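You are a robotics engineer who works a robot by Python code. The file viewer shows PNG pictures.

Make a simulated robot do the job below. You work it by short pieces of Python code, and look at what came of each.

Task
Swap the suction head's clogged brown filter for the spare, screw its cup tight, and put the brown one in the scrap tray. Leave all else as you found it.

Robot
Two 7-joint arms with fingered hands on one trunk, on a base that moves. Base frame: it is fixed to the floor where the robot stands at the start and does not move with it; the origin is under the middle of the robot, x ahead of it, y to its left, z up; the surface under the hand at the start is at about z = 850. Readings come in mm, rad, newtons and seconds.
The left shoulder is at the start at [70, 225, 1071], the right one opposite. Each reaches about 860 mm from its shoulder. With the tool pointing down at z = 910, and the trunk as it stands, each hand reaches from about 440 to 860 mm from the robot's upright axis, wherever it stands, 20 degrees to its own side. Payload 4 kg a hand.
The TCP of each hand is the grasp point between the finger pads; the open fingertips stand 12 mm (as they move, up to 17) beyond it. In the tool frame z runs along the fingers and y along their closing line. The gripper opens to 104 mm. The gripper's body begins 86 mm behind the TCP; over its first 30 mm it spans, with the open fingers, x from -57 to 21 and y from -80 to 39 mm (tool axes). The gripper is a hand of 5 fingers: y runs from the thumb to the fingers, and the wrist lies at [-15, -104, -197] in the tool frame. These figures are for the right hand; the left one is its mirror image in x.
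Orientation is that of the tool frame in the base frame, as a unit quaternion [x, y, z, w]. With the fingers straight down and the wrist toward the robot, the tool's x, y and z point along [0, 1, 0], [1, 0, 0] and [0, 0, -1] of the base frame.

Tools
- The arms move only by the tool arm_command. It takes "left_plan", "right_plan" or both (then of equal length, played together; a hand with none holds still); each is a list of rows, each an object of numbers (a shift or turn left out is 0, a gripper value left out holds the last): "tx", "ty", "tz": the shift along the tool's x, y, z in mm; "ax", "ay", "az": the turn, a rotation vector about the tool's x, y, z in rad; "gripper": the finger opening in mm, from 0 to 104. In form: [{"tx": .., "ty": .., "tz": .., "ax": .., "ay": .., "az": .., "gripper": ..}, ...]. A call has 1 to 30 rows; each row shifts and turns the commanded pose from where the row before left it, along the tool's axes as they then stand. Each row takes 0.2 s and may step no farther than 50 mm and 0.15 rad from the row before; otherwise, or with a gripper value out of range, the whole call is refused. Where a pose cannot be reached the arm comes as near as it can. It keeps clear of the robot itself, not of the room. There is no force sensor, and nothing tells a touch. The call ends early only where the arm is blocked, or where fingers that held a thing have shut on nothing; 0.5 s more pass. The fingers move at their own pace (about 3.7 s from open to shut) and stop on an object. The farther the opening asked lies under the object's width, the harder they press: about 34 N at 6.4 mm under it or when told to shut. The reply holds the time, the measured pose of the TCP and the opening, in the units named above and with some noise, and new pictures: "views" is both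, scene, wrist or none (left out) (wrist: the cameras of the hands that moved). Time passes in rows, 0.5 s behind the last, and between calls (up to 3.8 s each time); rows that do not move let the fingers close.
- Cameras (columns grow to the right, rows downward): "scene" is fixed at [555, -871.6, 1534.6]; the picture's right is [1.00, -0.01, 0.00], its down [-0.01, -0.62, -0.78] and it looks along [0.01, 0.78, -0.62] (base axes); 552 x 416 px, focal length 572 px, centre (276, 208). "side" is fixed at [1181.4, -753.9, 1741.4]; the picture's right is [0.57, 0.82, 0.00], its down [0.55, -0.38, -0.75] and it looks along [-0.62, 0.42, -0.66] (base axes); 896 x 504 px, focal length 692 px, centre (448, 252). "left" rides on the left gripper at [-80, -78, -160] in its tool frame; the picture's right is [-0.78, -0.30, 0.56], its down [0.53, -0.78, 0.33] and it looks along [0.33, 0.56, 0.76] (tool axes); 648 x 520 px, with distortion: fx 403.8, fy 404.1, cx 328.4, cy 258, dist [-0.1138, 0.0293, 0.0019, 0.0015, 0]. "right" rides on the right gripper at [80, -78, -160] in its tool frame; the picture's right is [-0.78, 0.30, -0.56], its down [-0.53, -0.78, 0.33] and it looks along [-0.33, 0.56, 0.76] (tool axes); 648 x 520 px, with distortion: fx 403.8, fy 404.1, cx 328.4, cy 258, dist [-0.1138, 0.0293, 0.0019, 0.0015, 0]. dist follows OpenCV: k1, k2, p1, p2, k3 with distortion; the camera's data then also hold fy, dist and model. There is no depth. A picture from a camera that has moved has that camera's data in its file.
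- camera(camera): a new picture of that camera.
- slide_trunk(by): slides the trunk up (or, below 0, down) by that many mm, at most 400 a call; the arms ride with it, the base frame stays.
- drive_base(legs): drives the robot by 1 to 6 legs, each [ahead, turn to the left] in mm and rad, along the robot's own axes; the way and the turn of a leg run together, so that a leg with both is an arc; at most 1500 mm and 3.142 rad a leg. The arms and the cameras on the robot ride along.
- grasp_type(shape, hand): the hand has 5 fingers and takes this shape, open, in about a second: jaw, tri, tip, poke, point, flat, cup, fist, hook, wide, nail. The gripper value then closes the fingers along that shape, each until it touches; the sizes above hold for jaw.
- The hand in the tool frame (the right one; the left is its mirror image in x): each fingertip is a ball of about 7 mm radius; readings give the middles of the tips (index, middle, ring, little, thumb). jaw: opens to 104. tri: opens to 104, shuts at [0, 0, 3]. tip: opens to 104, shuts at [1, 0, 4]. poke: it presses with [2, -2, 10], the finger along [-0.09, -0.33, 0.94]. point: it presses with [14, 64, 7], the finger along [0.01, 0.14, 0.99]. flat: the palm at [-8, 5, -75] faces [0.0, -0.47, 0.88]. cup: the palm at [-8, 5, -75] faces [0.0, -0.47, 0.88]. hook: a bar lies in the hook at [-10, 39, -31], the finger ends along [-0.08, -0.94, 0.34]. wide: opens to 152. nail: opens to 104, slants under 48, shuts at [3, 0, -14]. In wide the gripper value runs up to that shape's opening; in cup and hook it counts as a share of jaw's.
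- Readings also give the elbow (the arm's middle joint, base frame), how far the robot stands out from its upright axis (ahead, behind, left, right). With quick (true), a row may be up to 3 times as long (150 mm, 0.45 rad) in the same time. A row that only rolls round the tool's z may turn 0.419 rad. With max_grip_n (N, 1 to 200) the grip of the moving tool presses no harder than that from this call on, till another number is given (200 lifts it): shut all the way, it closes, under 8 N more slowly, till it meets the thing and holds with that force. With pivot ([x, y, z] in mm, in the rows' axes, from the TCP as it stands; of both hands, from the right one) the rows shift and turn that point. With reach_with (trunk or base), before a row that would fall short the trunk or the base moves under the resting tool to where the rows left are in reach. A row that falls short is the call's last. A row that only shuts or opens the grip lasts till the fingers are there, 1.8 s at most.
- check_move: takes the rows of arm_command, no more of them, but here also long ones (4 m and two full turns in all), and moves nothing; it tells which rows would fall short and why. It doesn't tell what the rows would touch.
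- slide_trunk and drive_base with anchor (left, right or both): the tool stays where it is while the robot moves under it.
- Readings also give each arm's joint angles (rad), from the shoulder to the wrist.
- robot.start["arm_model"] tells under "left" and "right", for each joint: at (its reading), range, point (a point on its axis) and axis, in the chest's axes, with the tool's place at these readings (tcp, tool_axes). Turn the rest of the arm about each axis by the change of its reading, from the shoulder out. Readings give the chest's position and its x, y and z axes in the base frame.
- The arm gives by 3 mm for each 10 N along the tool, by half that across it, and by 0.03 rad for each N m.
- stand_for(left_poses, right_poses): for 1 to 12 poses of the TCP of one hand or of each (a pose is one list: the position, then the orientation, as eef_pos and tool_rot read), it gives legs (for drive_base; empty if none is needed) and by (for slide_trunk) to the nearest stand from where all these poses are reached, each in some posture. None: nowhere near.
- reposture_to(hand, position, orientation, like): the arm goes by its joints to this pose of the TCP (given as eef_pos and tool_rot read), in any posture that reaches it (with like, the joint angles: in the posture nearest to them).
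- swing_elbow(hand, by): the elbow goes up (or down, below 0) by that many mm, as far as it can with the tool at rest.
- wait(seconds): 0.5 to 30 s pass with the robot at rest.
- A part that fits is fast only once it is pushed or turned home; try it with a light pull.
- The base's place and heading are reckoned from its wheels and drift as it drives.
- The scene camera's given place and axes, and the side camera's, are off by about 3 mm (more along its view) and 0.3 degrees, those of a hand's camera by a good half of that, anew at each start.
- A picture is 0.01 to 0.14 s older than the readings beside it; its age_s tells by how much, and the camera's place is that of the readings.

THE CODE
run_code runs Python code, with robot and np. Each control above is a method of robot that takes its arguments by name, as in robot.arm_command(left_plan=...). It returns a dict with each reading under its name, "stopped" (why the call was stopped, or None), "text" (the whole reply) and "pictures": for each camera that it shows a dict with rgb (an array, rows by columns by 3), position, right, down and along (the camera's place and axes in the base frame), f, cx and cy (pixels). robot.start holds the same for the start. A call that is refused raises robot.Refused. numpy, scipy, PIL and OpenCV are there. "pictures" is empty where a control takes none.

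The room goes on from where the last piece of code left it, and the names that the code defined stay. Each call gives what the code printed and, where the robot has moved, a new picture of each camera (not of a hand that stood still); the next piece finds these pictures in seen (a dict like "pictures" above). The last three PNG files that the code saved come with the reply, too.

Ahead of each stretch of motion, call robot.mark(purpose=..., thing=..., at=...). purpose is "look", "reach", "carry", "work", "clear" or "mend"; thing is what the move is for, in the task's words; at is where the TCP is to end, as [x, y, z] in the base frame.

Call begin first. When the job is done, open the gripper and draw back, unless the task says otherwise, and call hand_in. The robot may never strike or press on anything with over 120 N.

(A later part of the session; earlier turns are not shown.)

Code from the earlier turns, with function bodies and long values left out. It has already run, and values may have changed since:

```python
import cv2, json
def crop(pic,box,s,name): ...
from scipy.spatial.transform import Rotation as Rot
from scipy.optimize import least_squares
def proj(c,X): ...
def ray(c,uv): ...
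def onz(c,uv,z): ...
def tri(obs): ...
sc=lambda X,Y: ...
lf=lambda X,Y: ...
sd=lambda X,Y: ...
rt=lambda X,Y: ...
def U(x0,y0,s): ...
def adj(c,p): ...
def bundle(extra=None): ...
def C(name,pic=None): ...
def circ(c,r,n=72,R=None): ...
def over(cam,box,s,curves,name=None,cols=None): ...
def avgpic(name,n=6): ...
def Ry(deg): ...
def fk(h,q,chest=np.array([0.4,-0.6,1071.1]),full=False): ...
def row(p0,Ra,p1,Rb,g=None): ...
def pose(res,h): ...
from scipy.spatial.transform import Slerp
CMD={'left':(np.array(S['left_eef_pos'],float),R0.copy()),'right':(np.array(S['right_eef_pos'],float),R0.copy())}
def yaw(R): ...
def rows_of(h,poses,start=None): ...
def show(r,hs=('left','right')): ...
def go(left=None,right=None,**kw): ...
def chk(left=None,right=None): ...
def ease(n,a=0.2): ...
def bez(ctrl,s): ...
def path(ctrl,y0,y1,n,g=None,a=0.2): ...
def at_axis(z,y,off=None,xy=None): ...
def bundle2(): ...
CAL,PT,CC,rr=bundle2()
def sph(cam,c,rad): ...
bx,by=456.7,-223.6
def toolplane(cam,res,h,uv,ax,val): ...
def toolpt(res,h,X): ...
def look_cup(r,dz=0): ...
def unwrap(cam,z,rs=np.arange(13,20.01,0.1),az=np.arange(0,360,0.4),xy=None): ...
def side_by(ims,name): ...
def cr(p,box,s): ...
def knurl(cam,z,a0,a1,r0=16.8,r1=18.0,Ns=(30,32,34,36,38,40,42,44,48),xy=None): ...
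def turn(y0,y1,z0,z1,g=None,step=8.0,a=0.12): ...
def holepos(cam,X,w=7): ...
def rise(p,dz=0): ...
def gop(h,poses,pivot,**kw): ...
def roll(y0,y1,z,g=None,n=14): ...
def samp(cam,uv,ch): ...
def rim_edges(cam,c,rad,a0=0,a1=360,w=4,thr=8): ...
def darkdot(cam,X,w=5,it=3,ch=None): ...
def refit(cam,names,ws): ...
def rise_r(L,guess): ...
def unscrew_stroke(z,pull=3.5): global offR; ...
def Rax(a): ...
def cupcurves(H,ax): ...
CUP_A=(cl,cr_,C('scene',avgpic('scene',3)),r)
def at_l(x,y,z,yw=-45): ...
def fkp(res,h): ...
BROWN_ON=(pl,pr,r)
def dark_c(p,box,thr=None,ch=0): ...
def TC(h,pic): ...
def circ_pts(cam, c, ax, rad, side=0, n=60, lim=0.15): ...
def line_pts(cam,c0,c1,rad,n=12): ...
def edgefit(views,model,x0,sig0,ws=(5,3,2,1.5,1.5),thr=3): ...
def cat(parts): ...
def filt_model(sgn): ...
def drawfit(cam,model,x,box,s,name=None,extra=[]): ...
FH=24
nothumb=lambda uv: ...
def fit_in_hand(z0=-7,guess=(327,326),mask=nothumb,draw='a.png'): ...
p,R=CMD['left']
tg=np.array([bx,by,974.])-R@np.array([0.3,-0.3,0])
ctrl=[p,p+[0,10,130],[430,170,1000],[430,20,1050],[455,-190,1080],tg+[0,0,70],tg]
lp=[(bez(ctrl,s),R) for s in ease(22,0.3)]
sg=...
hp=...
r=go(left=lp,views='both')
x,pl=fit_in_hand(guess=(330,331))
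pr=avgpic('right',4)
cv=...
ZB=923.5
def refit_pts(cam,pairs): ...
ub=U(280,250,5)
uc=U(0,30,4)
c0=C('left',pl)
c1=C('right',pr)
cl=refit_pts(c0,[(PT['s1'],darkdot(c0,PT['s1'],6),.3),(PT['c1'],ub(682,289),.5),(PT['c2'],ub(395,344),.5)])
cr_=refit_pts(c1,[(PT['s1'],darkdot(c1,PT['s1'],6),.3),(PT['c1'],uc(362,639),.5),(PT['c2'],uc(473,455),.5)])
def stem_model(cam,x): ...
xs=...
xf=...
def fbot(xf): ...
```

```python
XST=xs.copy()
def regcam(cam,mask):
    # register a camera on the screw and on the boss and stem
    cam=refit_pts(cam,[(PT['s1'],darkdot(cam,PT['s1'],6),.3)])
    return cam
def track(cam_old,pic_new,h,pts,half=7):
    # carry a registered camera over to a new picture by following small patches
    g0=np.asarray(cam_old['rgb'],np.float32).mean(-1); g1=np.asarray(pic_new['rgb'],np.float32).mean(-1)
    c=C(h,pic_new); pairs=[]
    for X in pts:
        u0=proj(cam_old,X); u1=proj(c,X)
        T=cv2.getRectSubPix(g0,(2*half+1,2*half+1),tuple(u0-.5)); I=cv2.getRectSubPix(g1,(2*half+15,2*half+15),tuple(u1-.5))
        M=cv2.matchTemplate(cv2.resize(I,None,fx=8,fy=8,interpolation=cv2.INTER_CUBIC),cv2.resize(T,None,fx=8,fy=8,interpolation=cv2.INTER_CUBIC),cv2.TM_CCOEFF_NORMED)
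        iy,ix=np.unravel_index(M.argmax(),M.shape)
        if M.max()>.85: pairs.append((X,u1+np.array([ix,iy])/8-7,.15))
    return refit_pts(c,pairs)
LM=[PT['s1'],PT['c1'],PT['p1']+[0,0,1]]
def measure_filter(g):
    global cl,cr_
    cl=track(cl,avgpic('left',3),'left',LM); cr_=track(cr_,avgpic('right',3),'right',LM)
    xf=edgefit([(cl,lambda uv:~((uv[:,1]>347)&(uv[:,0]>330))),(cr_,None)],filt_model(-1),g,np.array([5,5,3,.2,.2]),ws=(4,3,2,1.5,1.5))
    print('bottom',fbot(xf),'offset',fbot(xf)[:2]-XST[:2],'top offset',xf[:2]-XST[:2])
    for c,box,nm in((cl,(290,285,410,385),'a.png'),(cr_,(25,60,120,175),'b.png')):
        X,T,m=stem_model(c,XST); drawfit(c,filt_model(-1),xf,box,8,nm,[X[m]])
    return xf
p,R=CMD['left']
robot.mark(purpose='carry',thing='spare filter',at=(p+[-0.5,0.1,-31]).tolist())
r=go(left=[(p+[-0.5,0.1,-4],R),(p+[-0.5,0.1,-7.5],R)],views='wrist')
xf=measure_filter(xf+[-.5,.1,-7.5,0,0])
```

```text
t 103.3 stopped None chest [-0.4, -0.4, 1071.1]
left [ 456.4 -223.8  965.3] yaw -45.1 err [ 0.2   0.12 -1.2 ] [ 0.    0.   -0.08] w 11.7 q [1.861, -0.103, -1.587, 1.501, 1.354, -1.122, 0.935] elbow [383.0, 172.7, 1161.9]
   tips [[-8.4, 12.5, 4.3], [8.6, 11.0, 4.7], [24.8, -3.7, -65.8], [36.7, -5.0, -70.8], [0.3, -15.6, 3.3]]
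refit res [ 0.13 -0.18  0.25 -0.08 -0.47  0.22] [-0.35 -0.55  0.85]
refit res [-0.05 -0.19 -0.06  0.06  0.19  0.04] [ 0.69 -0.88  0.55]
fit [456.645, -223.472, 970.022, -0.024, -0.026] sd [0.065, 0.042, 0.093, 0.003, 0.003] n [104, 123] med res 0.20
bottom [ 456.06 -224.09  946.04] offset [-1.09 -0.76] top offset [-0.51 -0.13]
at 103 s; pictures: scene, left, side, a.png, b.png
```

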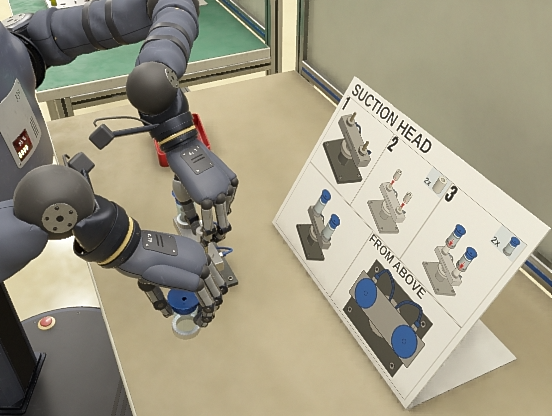

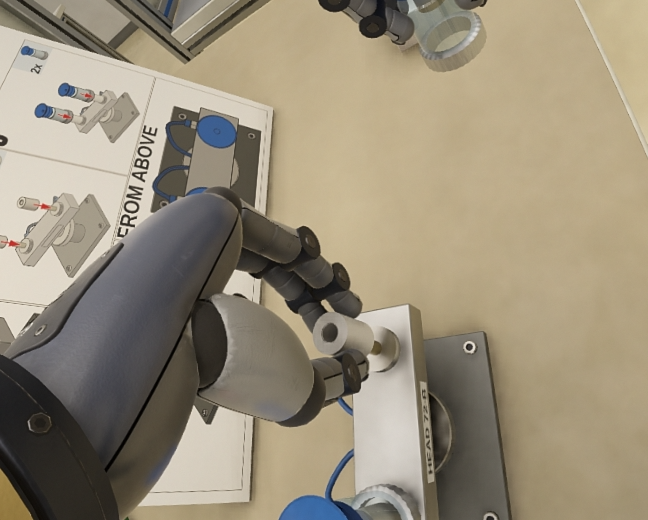

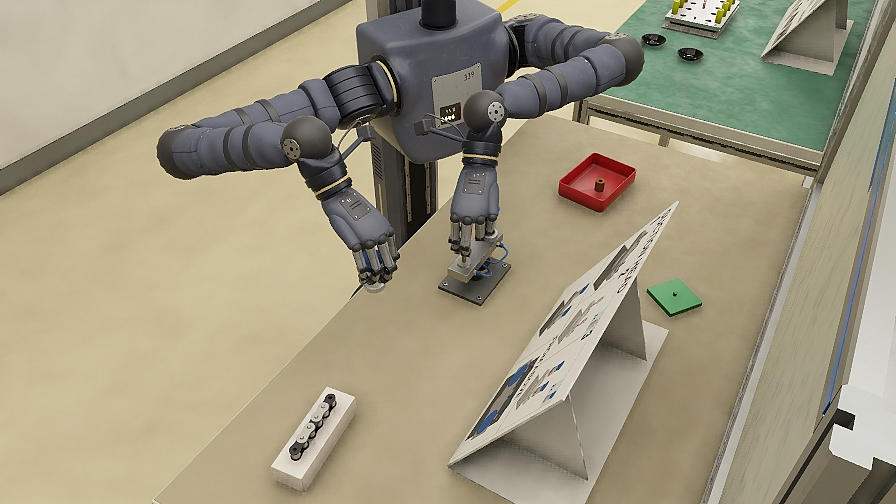

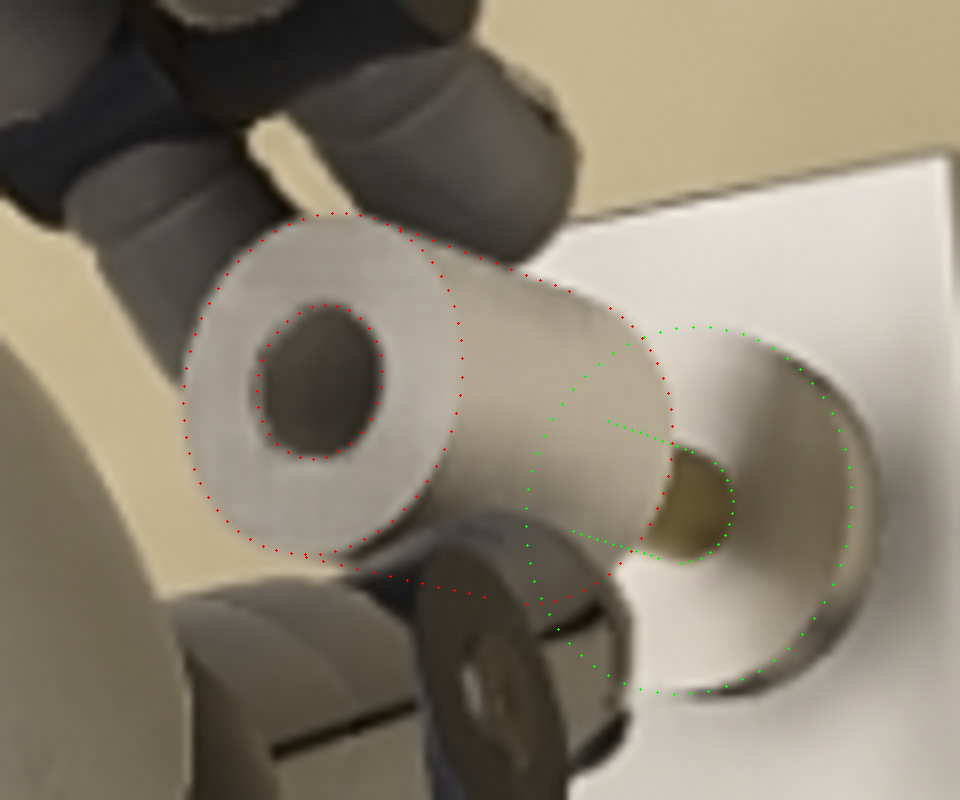

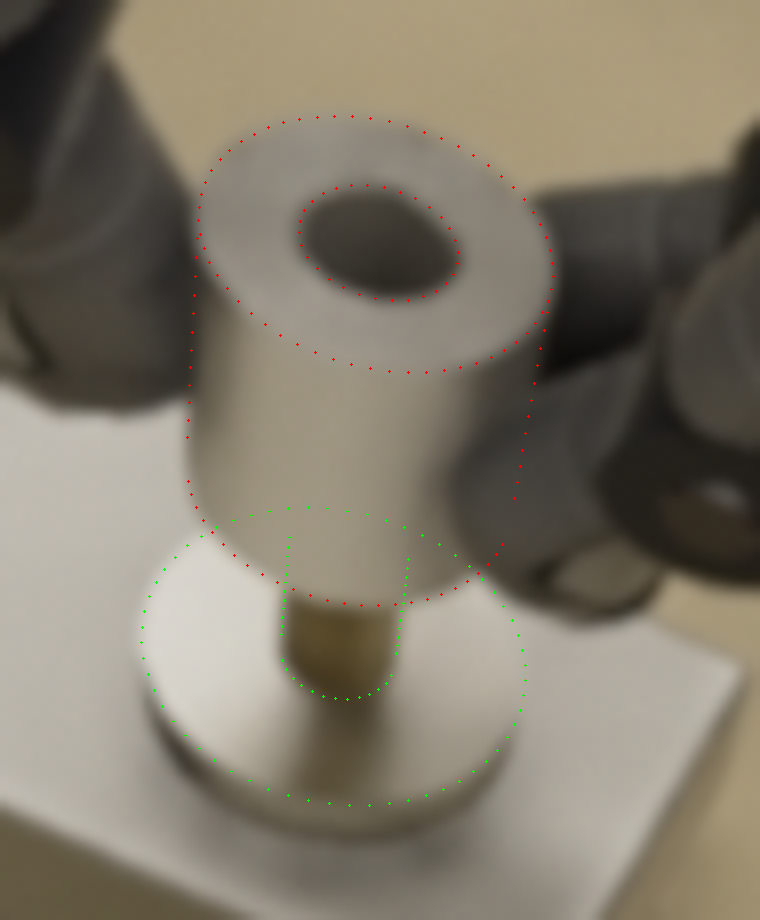

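```python
p,R=CMD['left']
r=go(left=[(p+[0.8,0.6,-0.3],R),(p+[0.8,0.6,-2],R),(p+[0.8,0.6,-4.5],R),(p+[0.8,0.6,-7],R)],views='wrist')
xf=measure_filter(xf+[.8,.6,-6.5,0,0])
```

```text
t 104.3 stopped None chest [-0.3, -0.5, 1071.1]
left [ 457.4 -224.2  957.9] yaw -45.1 err [ 0.4  -0.88 -1.6 ] [-0.09  0.21 -0.08] w 11.9 q [1.848, -0.101, -1.595, 1.508, 1.342, -1.114, 0.942] elbow [383.5, 171.7, 1161.1]
   tips [[-8.4, 12.5, 4.3], [8.6, 11.0, 4.7], [24.8, -3.7, -65.8], [36.7, -5.0, -70.8], [-1.0, -16.2, 2.9]]
refit res [-0.28 -0.12 -0.02 -0.52  0.25  0.71] [-0.69 -0.19 -0.25]
refit res [ 0.01 -0.05 -0.09 -0.14  0.18  0.11] [ 0.79 -0.98  0.36]
fit [457.144, -223.191, 963.247, -0.026, -0.024] sd [0.065, 0.04, 0.093, 0.003, 0.003] n [107, 122] med res 0.20
bottom [ 456.51 -223.77  939.26] offset [-0.64 -0.43] top offset [-0.01  0.15]
at 104 s; pictures: scene, left, side, a.png, b.png
```

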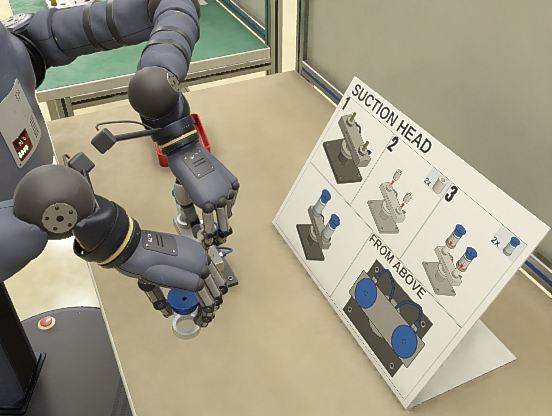

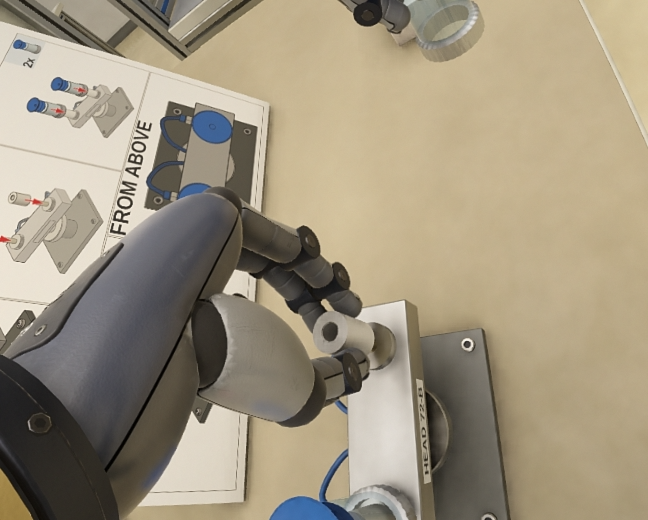

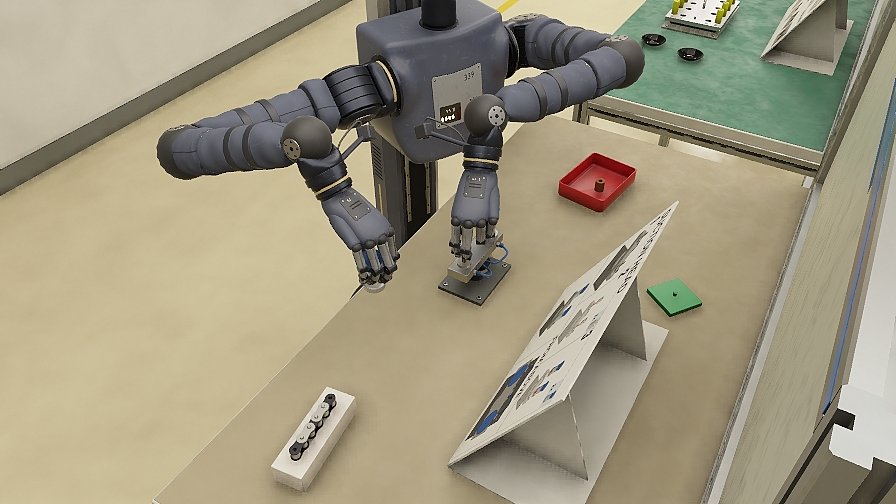

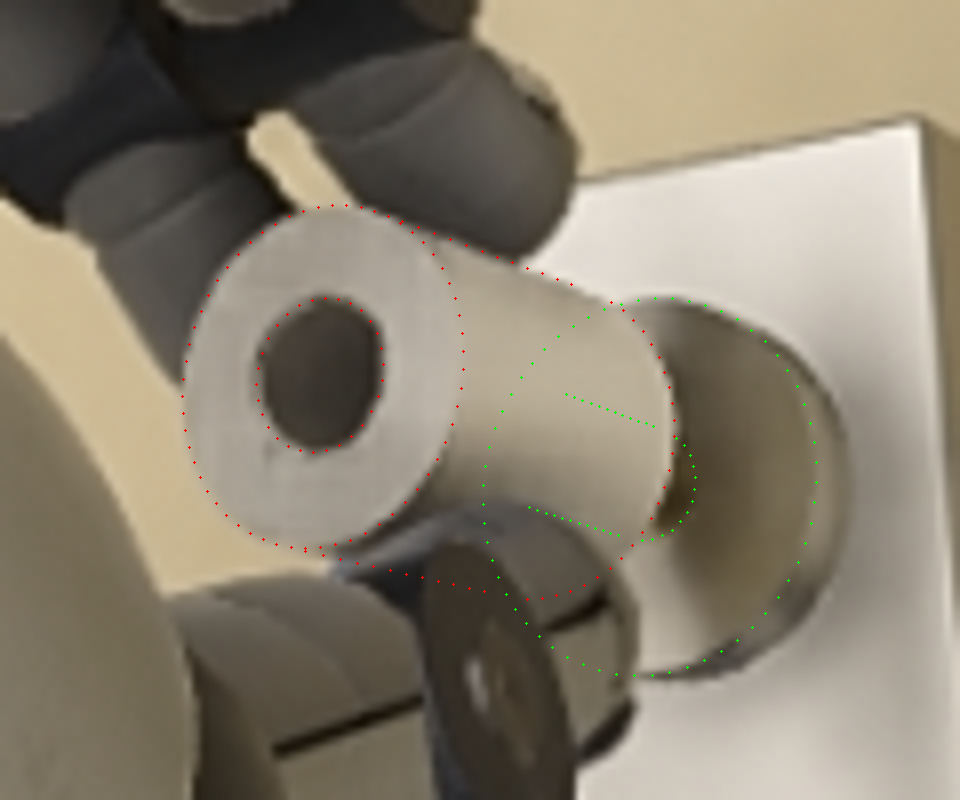

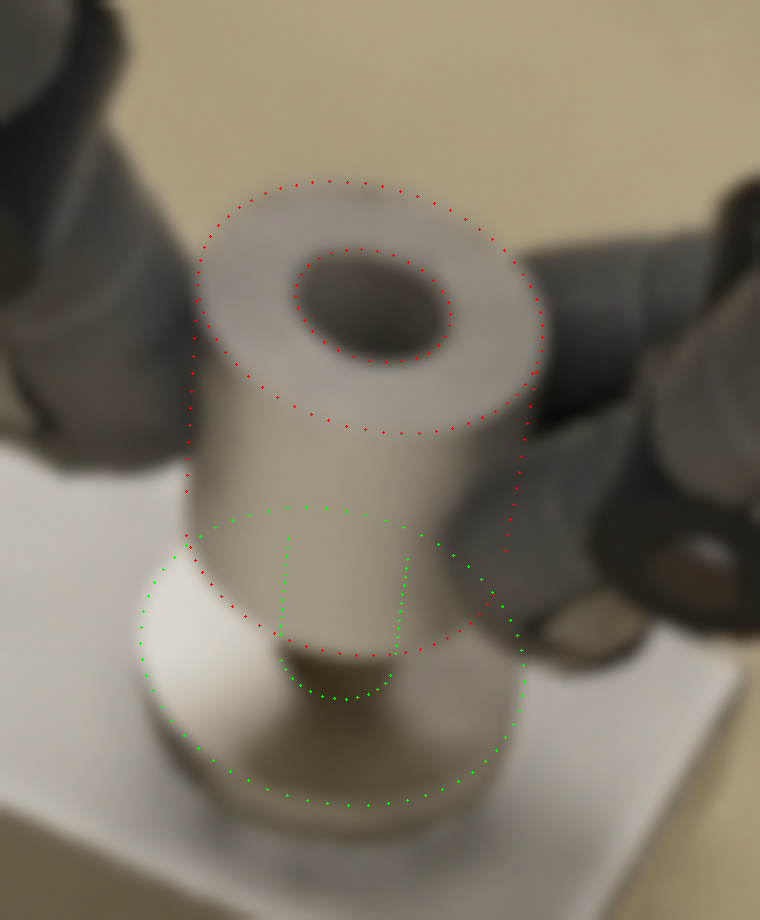

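```python
p,R=CMD['left']
robot.mark(purpose='work',thing='spare filter',at=(p+[0.3,0.1,-17.5]).tolist())
r=go(left=[(p+[0.3,0.1,dz],R) for dz in(-3,-7,-11,-14,-16,-17.5)],views='wrist')
xf=measure_filter(xf+[.2,.1,-16,0,0])
b0=track(cl,BROWN_ON[0],'left',LM); b1=track(cr_,BROWN_ON[1],'right',LM)
xb=edgefit([(b0,nothumb),(b1,None)],filt_model(-1),[457,-223.4,947.3,0,0],np.array([5,5,3,.2,.2]),ws=(3,2,1.5,1.5))
```

```text
t 105.7 stopped None chest [0.1, -0.1, 1070.4]
left [ 457.5 -222.7  943.2] yaw -45.1 err [0.2  0.52 1.2 ] [ 0.    0.   -0.08] w 12.6 q [1.843, -0.099, -1.632, 1.522, 1.328, -1.08, 0.965] elbow [386.7, 170.0, 1155.4]
   tips [[-8.4, 12.5, 4.3], [8.0, 11.1, 3.6], [24.8, -3.7, -65.8], [36.7, -5.0, -70.8], [-1.0, -16.2, 2.9]]
refit res [-0.06  1.29  0.69 -0.45 -0.69 -0.83] [ 0.66 -0.6   0.58]
refit res [-0.1  -0.03  0.11 -0.12  0.09  0.07] [ 1.02 -0.96  0.33]
fit [457.198, -223.139, 947.781, 0.001, -0.004] sd [0.071, 0.043, 0.107, 0.003, 0.004] n [109, 113] med res 0.20
bottom [ 457.23 -223.23  923.78] offset [0.08 0.11] top offset [0.05 0.2 ]
refit res [-0.04  0.7   0.58 -0.09 -0.58 -0.55] [0.66 0.52 0.74]
refit res [-0.    0.23  0.12 -0.31 -0.08  0.14] [ 0.56  0.14 -0.22]
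fit [456.924, -224.016, 948.345, -0.01, 0.006] sd [0.06, 0.039, 0.093, 0.003, 0.003] n [100, 120] med res 0.19
at 106 s; pictures: scene, left, side, a.png, b.png
```

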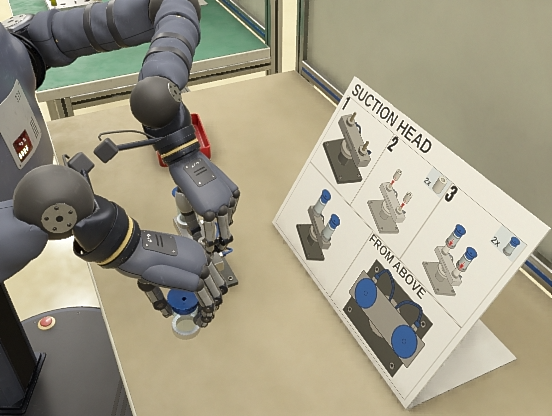

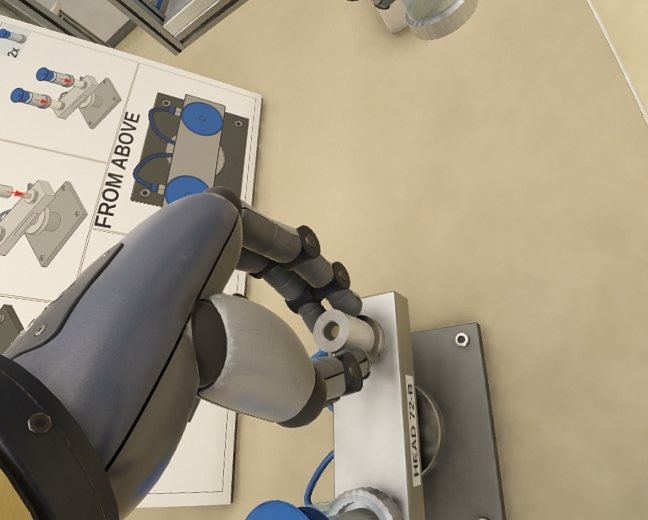

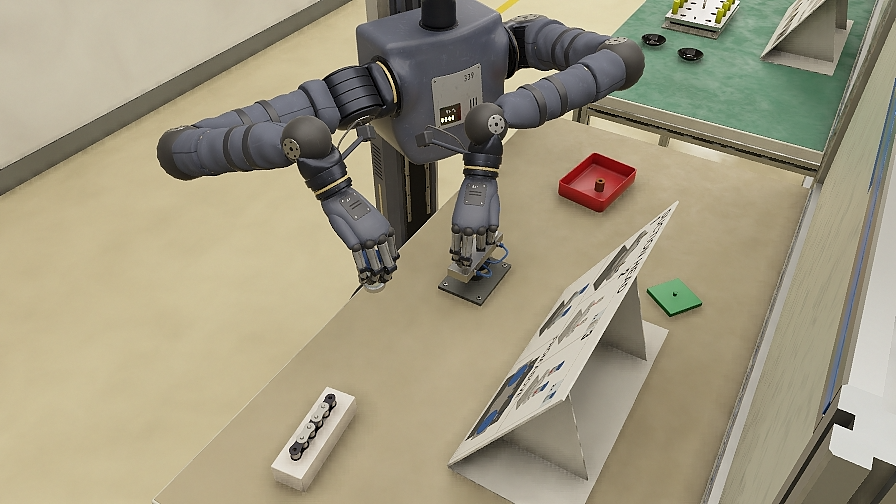

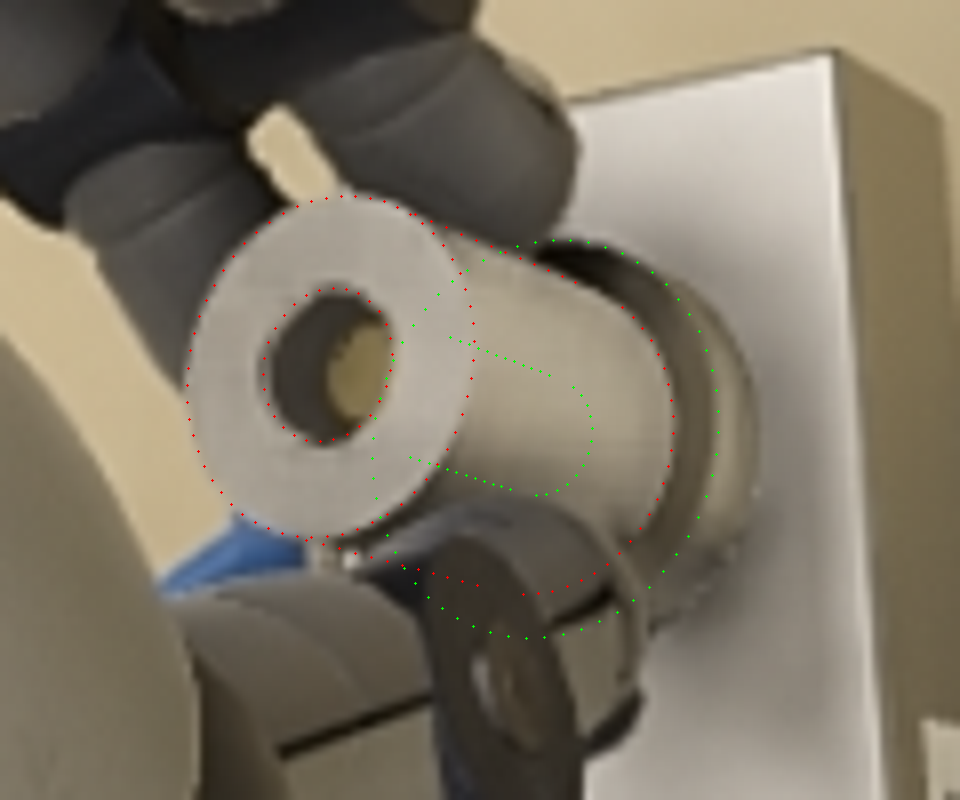

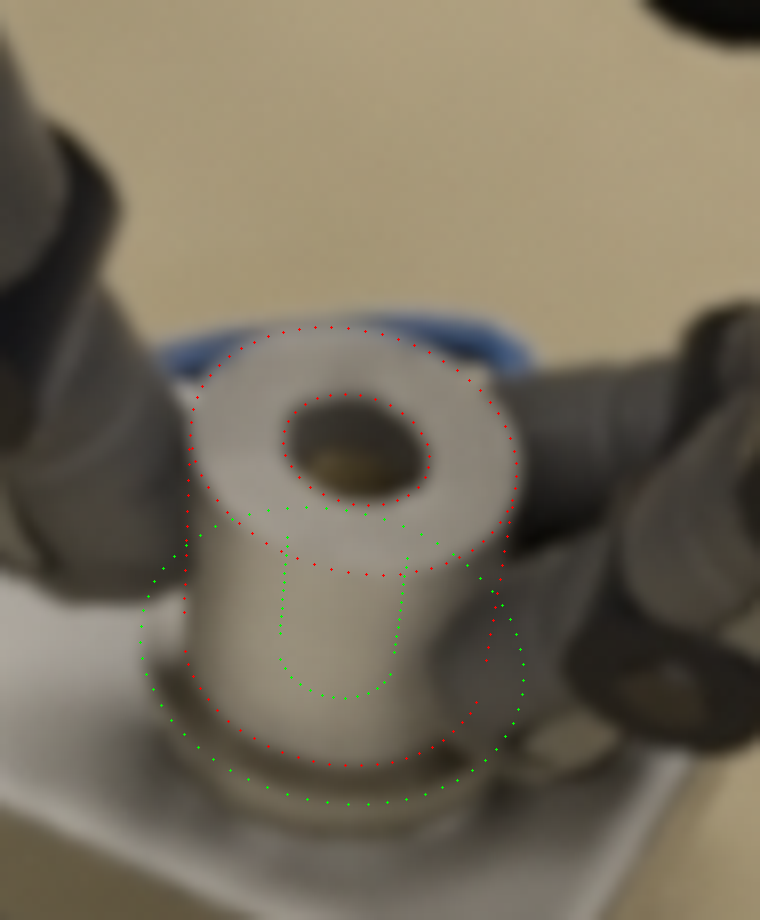

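```python
CG=np.array([4.5,19.8,48,17.7,59.5,11.5,15.5,13.3])
def cup_model(sgn,free=False):
    def m(cam,x):
        g=x[5:] if free else CG
        H=x[:3]; ax=np.array([x[3],x[4],sgn]); ax/=np.linalg.norm(ax)   # top to bottom
        return cat([circ_pts(cam,H-ax*g[0],ax,g[1],n=80),circ_pts(cam,H,ax,2.9,n=16),
                    circ_pts(cam,H+ax*g[2],ax,g[3],1,lim=-.3),circ_pts(cam,H+ax*g[4],ax,g[3],1),
                    circ_pts(cam,H+ax*g[5],ax,g[6],1,lim=.3),circ_pts(cam,H+ax*g[2],ax,g[7],0),circ_pts(cam,H+ax*g[4],ax,g[7],-1,lim=.5)])
    return m
from matplotlib.path import Path as MP
```

```text
Traceback (most recent call last):
  File "code48", line 11, in <module>
    from matplotlib.path import Path as MP
ModuleNotFoundError: No module named 'matplotlib'
at 106 s; pictures: none, as the robot has not moved
```

```python
def outside(poly):
    pg=np.array(poly,np.float32)
    return lambda uv:np.array([cv2.pointPolygonTest(pg,(float(a_),float(b_)),True)<-2 for a_,b_ in uv])
thumbR=outside([(286,366),(291,354),(303,349),(316,352),(323,360),(343,362),(350,346),(362,330),(378,315),(395,305),(440,290),(440,440),(330,440),(295,400),(286,378)])
a0,a1,a2,ra=CUP_A
H0,res=tri([(a0,np.array([370+350/6,141/6])),(a1,np.array([225+681/5,260+322/5]))]); print(H0,res)
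xa=edgefit([(a0,None),(a1,thumbR)],cup_model(-1,True),np.r_[H0,-.1,.03,CG],np.r_[2,2,2,.2,.2,np.ones(8)*.5],ws=(4,3,2,1.5,1.2))
CG=xa[5:].copy()
drawfit(a0,cup_model(-1),xa[:5],(395,0,485,90),10,'a.png')
pr=avgpic('right',5); c=TC('right',pr)
dd=ray(c,(361,324)); X=c['position']+dd*(-18.5-c['position'][2])/dd[2]
Ra_=pose(ra,'right')[1]; at=Ra_.T@np.array([xa[3],xa[4],-1]); print('earlier in tool',toolpt(ra,'right',xa[:3]),at/at[2])
xc0=edgefit([(TC('right',a1),thumbR)],cup_model(1),np.r_[X,at[:2]],np.r_[3,3,3,.2,.2],ws=(4,3,2,1.5,1.2))
xc=edgefit([(c,thumbR)],cup_model(1),np.r_[X,at[:2]],np.r_[3,3,3,.2,.2],ws=(4,3,2,1.5,1.2))
drawfit(c,cup_model(1),xc,(245,260,410,410),6,'b.png')
```

```text
[ 465.3  -227.21 1028.12] [ 0.73  0.33  0.36 -0.16]
fit [465.006, -227.24, 1028.694, -0.078, 0.012, 4.566, 19.944, 48.809, 18.325, 58.55, 11.197, 15.973, 12.751] sd [0.103, 0.096, 0.185, 0.003, 0.002, 0.152, 0.095, 0.203, 0.071, 0.258, 0.307, 0.21, 0.067] n [238, 148] med res 0.30
earlier in tool [ -8.82   5.37 -19.39] [ 0.05 -0.06  1.  ]
fit [-9.146, 5.702, -19.753, 0.058, -0.064] sd [0.139, 0.181, 0.294, 0.002, 0.002] n [151] med res 0.18
fit [-9.414, 4.661, -19.823, 0.068, -0.04] sd [0.13, 0.169, 0.27, 0.002, 0.002] n [147] med res 0.18
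at 106 s; pictures: a.png, b.png
```

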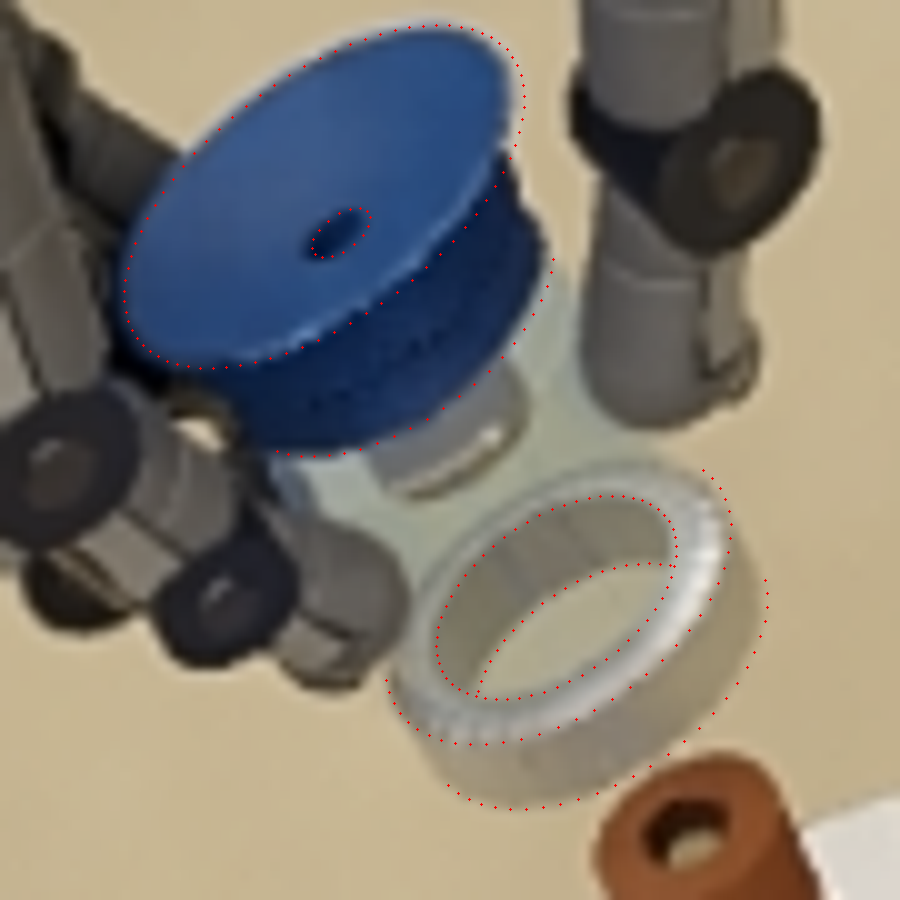

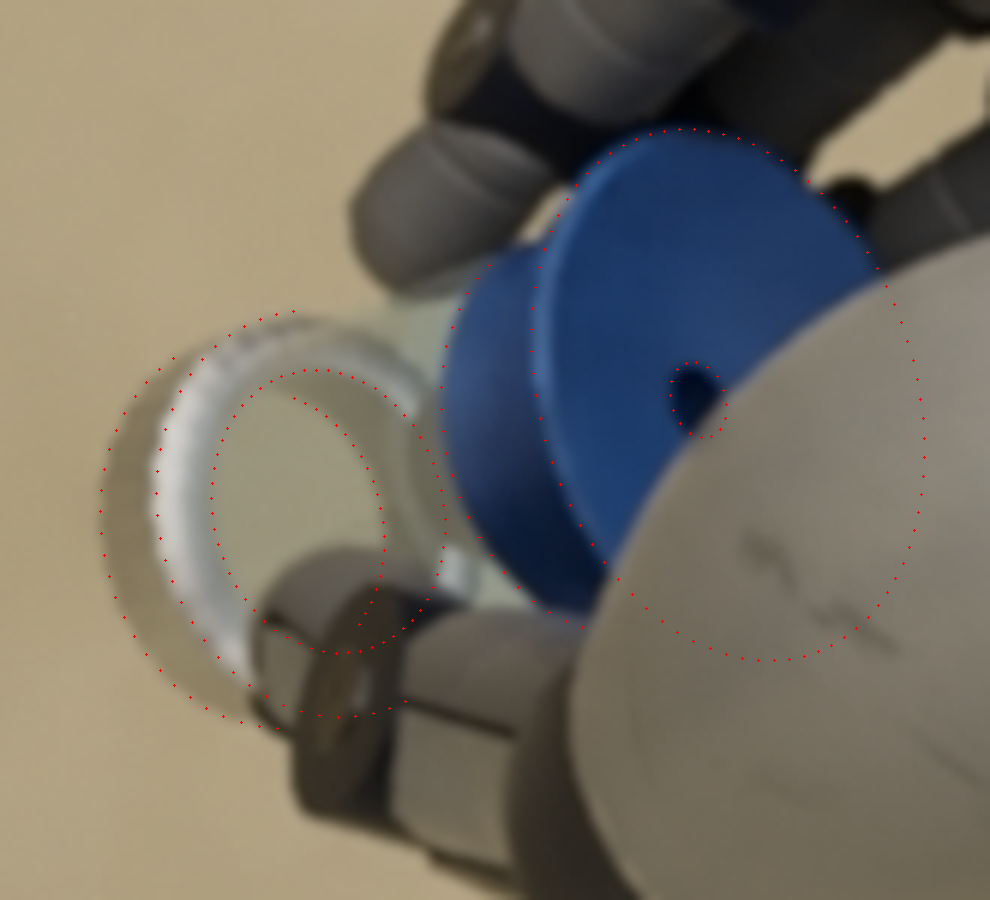

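```python
def set_cup(xc):
    global Bt,Rc
    a_=np.array([xc[3],xc[4],1]); a_/=np.linalg.norm(a_); Bt=xc[:3]+CG[4]*a_; Rc=Rax(a_)
set_cup(xc); print(Bt)
AX=np.array([456.9,-223.5])
def cup_pose(z,y,dxy=(0,0)):
    R=Ry(y)@Rc.T; return np.r_[AX+dxy,z]-R@Bt,R
p,R=CMD['left']; LW=np.array([360,40,1090.])
lp=[(bez([p,p+[0,0,110],[450,-170,1080],LW],s),R) for s in ease(15,0.3)]
tp,tR=cup_pose(957,33); p2_,R2=CMD['right']; sl=Slerp([0,1],Rot.from_matrix([R2,tR]))
rp=[CMD['right']]*7+[(bez([p2_,p2_+[3,60,20],tp+[0,-5,30],tp],s),sl(min(s,1)).as_matrix()) for s in ease(13,0.35)]
lp+=[lp[-1]]*5
for a_,b_ in zip(lp,rp): print(a_[0],b_[0],'%.0f'%np.linalg.norm(a_[0]-b_[0]))
t=robot.check_move(left_plan=rows_of('left',lp),right_plan=rows_of('right',rp))['text']; print(t)
if t.startswith('every row'):
    robot.mark(purpose='clear',thing='spare filter',at=LW.tolist())
    r=go(left=[(p,R,32)],views='none')
    robot.mark(purpose='carry',thing='cup',at=tp.tolist())
    r=go(left=lp,right=rp,views='both')
```

```text
[-5.44  2.35 38.55]
[ 457.29 -223.14  949.21] [ 445. -392.  995.] 175
[ 457.19 -222.56  961.93] [ 445. -392.  995.] 173
[ 456.83 -220.6   979.08] [ 445. -392.  995.] 173
[ 455.78 -215.83  999.21] [ 445. -392.  995.] 177
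[ 453.7  -207.58 1018.03] [ 445. -392.  995.] 186
[ 450.37 -195.73 1034.08] [ 445. -392.  995.] 200
[ 445.5  -179.89 1047.61] [ 445. -392.  995.] 219
[ 438.81 -159.69 1058.85] [ 445.24 -387.09  996.58] 236
[ 430.04 -134.73 1068.03] [ 445.66 -377.53  999.38] 253
[ 418.89 -104.65 1075.4 ] [ 446.22 -362.67 1003.13] 269
[ 405.09  -69.04 1081.19] [ 446.89 -341.97 1007.36] 286
[ 389.67  -30.75 1085.36] [ 447.51 -318.78 1010.91] 303
[ 376.12    1.96 1087.87] [ 448.04 -295.86 1013.15] 315
[ 365.88   26.24 1089.31] [ 448.47 -274.19 1013.91] 321
[ 360.   40. 1090.] [ 448.8  -254.76 1012.98] 317
[ 360.   40. 1090.] [ 449.05 -238.57 1010.17] 303
[ 360.   40. 1090.] [ 449.2  -227.38 1005.76] 294
[ 360.   40. 1090.] [ 449.26 -221.73 1001.13] 290
[ 360.   40. 1090.] [ 449.28 -219.48  997.29] 290
[ 360.   40. 1090.] [ 449.28 -218.86  994.96] 290
every row is in reach
left fingertips at the last pose, as now bent (base frame): [[362.0, 26.0, 1085.0], [373.0, 39.0, 1085.0], [375.0, 62.0, 1154.0], [383.0, 71.0, 1160.0], [348.0, 52.0, 1086.0]]
right fingertips at the last pose, as now bent (base frame): [[463.0, -204.0, 992.0], [476.0, -216.0, 993.0], [479.0, -233.0, 998.0], [489.0, -244.0, 1011.0], [436.0, -229.0, 992.0]]
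t 107.2 stopped None chest [0.3, -0.0, 1070.4]
left [ 458.1 -224.   940.4] yaw -45.1 err [ 0.8  -0.78 -1.6 ] [ 0.    0.   -0.08] w 32.3 q [1.841, -0.101, -1.634, 1.52, 1.326, -1.08, 0.967] elbow [385.0, 172.0, 1157.3]
   tips [[-8.9, 22.1, 3.5], [7.7, 23.2, 3.9], [25.5, -7.1, -56.2], [35.5, -6.8, -62.9], [0.4, -24.3, 3.6]]
t 111.7 stopped None chest [-0.3, 0.5, 1071.9]
left [ 358.    41.  1090.2] yaw -45.1 err [-2.   1.   0.2] [-0.04  0.11 -0.08] w 32.3 q [2.058, 0.702, -1.265, 2.196, 1.775, -1.377, 0.841] elbow [300.0, 424.6, 1199.8]
   tips [[-8.9, 23.2, 3.1], [7.7, 23.2, 3.9], [25.0, -7.2, -54.6], [35.7, -7.9, -61.5], [0.4, -24.3, 3.6]]
right [ 450.2 -218.9  995.3] yaw 33.2 err [ 0.92 -0.04  0.34] [ 0.3  -0.12  0.14] w 24.4 q [2.358, 1.216, -2.026, 2.241, -1.541, 1.037, -2.676] elbow [168.2, -528.9, 1159.7]
   tips [[5.8, 18.8, 4.1], [-11.2, 24.2, 4.4], [-27.4, 16.6, 0.6], [-43.1, 19.2, -11.4], [-1.6, -16.7, 3.4]]
at 112 s; pictures: scene, right, left, side
```

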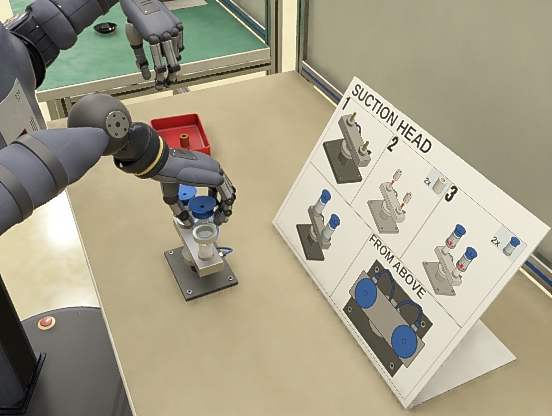

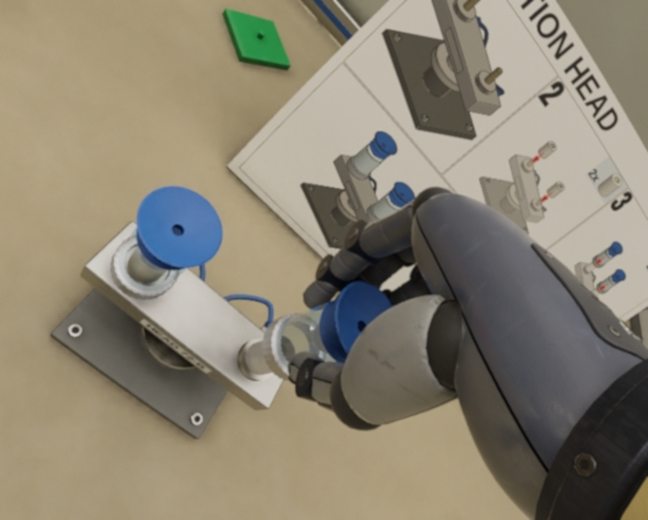

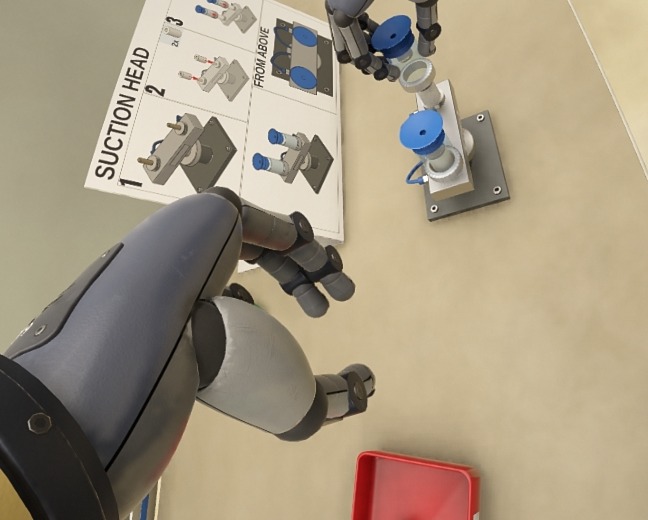

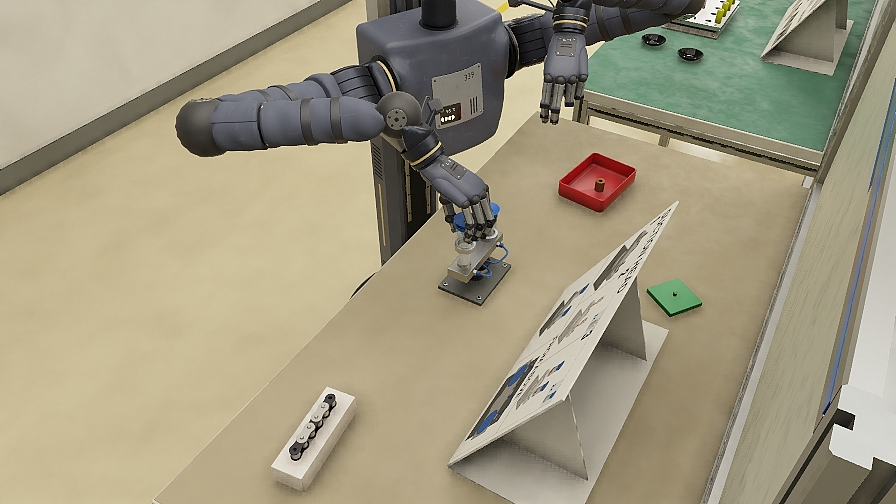

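```python
def views3(n=3):
    cl,e0=refit(C('left',avgpic('left',n)),['ohole','s1','s3','s4'],[6,4,4,4])
    cr_,e1=refit(C('right',avgpic('right',n)),['ohole','s1','s3'],[9,5,5])
    cs=C('scene',avgpic('scene',n))
    print('reg',e0,e1)
    return cl,cr_,cs
def cbot(x):
    a_=np.array([x[3],x[4],-1]); return x[:3]+CG[4]*a_/np.linalg.norm(a_)
def measure_cup(g,draw=True):
    cl,cr_,cs=V=views3()
    x=edgefit([(cl,None),(cr_,thumbR),(cs,None)],cup_model(-1),g,np.r_[3,3,3,.2,.2],ws=(4,3,2,1.5,1.2,1.2))
    print('bottom',cbot(x),'offset',cbot(x)[:2]-AX,'tilt deg',np.degrees(x[3:5]))
    ex=[circ(np.r_[AX,923.4],12.75,40),circ(np.r_[AX,923.6],10,30)]
    drawfit(cl,cup_model(-1),x,(360,5,470,125),8,'a.png',ex); drawfit(cr_,cup_model(-1),x,(225,265,405,415),6,'b.png',ex); drawfit(cs,cup_model(-1),x,(178,190,238,275),11,'c.png',ex)
    return x,V
xw,V=measure_cup(np.r_[AX+[.5,0],1015.5,0,0])
xc=edgefit([(TC('right',V[1]),thumbR)],cup_model(1),xc,np.r_[3,3,3,.2,.2],ws=(4,3,2,1.5,1.2))
```

```text
reg [ 0.05 -0.09 -0.06  0.15  0.   -0.03  0.01 -0.03] [-0.12  0.08  0.11 -0.01  0.05 -0.08]
fit [458.485, -222.889, 1015.453, -0.0, 0.0] sd [0.054, 0.051, 0.052, 0.001, 0.001] n [243, 136, 240] med res 0.20
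bottom [ 458.46 -222.87  956.9 ] offset [1.56 0.63] tilt deg [-0.03  0.02]
fit [-9.83, 5.087, -19.749, 0.07, -0.045] sd [0.156, 0.189, 0.322, 0.002, 0.002] n [142] med res 0.19
at 112 s; pictures: a.png, b.png, c.png
```

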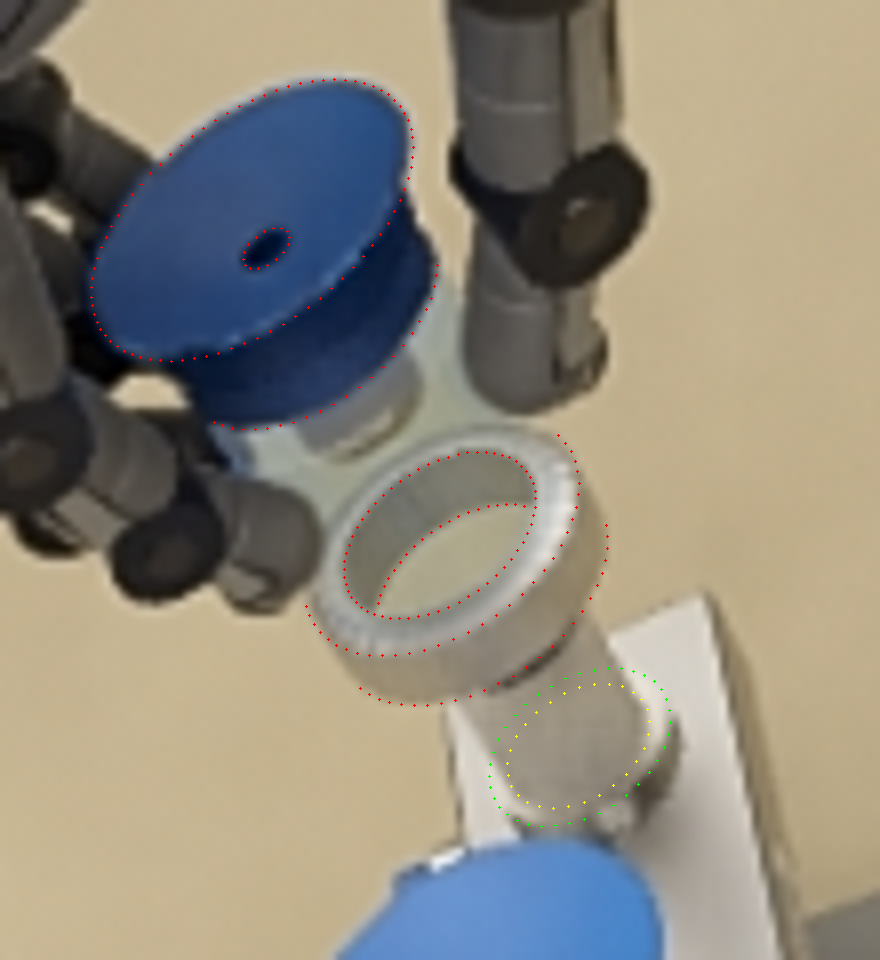

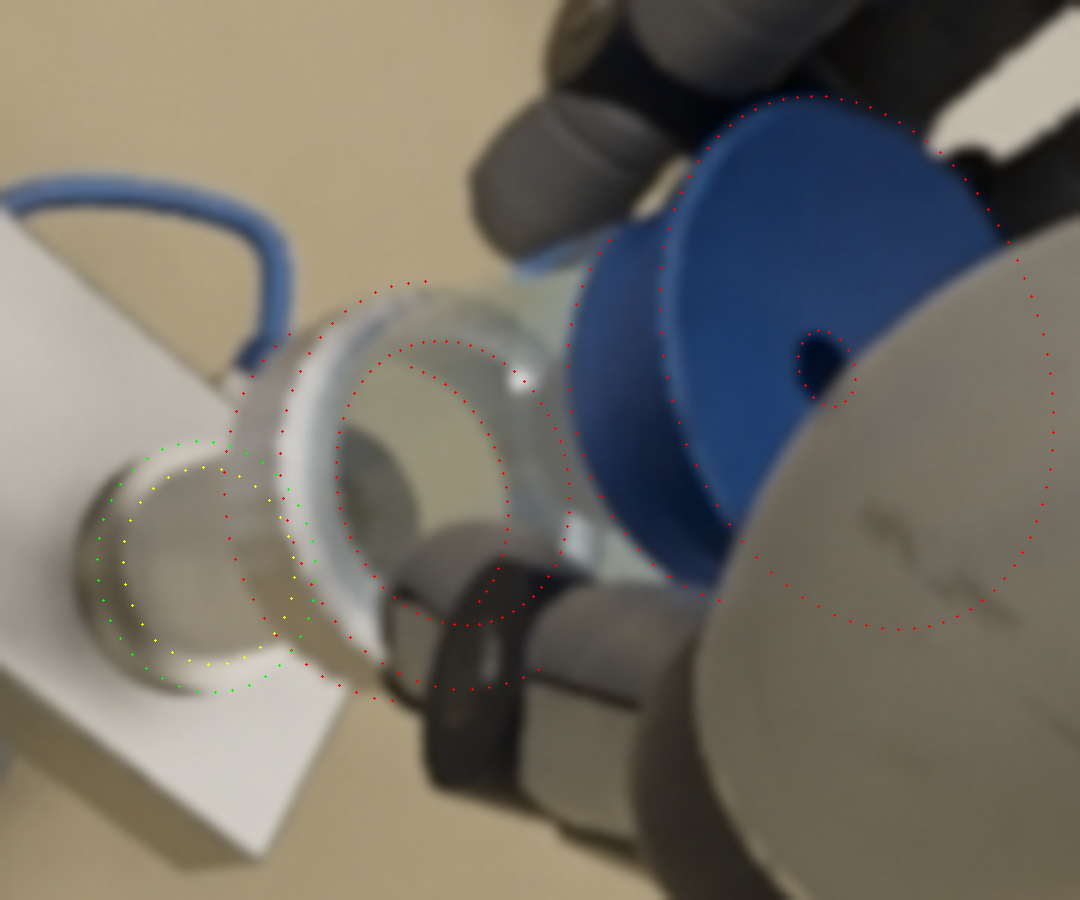

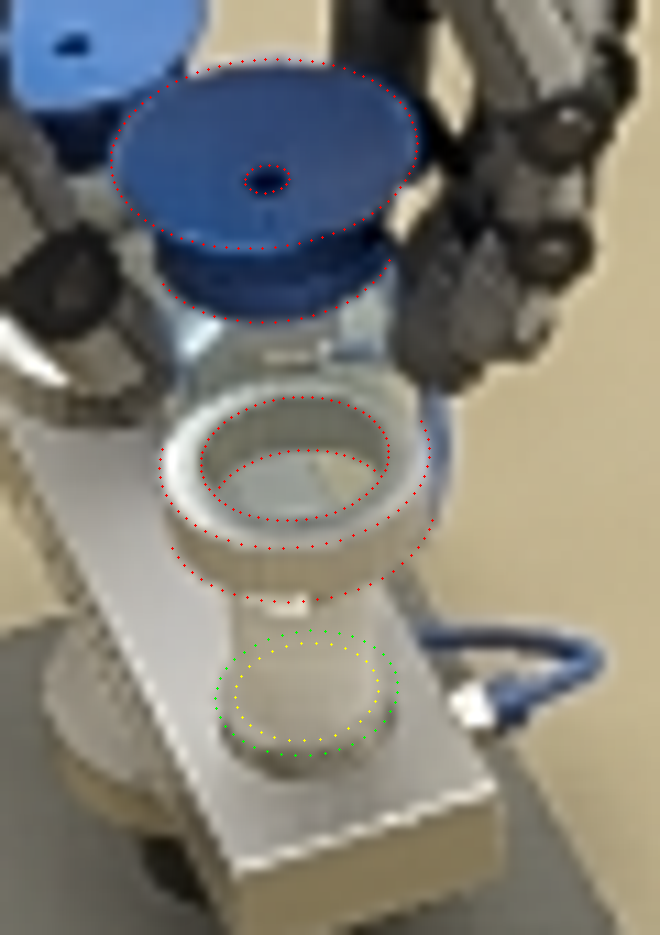

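```python
p,R=CMD['right']
robot.mark(purpose='carry',thing='cup',at=(p+[-1.3,-.55,-35]).tolist())
r=go(right=[(p+[-1.3,-.55,dz],R) for dz in(-3,-8,-14,-20,-25,-28.5,-30.5)],views='wrist')
xw,V=measure_cup(xw+[-1.3,-.55,-30.5,0,0])
```

```text
t 113.6 stopped None chest [-0.3, 0.5, 1071.9]
right [ 449.8 -220.1  963.5] yaw 33.0 err [ 1.82 -0.69 -0.96] [ 0.36 -0.03 -0.02] w 24.4 q [2.293, 1.239, -2.054, 2.279, -1.639, 0.988, -2.642] elbow [167.6, -532.6, 1144.2]
   tips [[5.8, 18.8, 4.1], [-11.2, 24.2, 4.4], [-27.4, 16.6, 0.6], [-43.1, 19.2, -11.4], [-1.6, -16.7, 3.4]]
reg [ 0.05 -0.05 -0.05  0.15  0.03 -0.08 -0.03 -0.02] [-0.05  0.03  0.02 -0.05  0.05 -0.  ]
fit [457.907, -223.961, 984.169, -0.014, 0.01] sd [0.058, 0.051, 0.06, 0.001, 0.002] n [228, 137, 231] med res 0.29
bottom [ 457.09 -223.36  925.63] offset [0.19 0.14] tilt deg [-0.8   0.58]
at 114 s; pictures: scene, right, side, a.png, b.png, c.png
```

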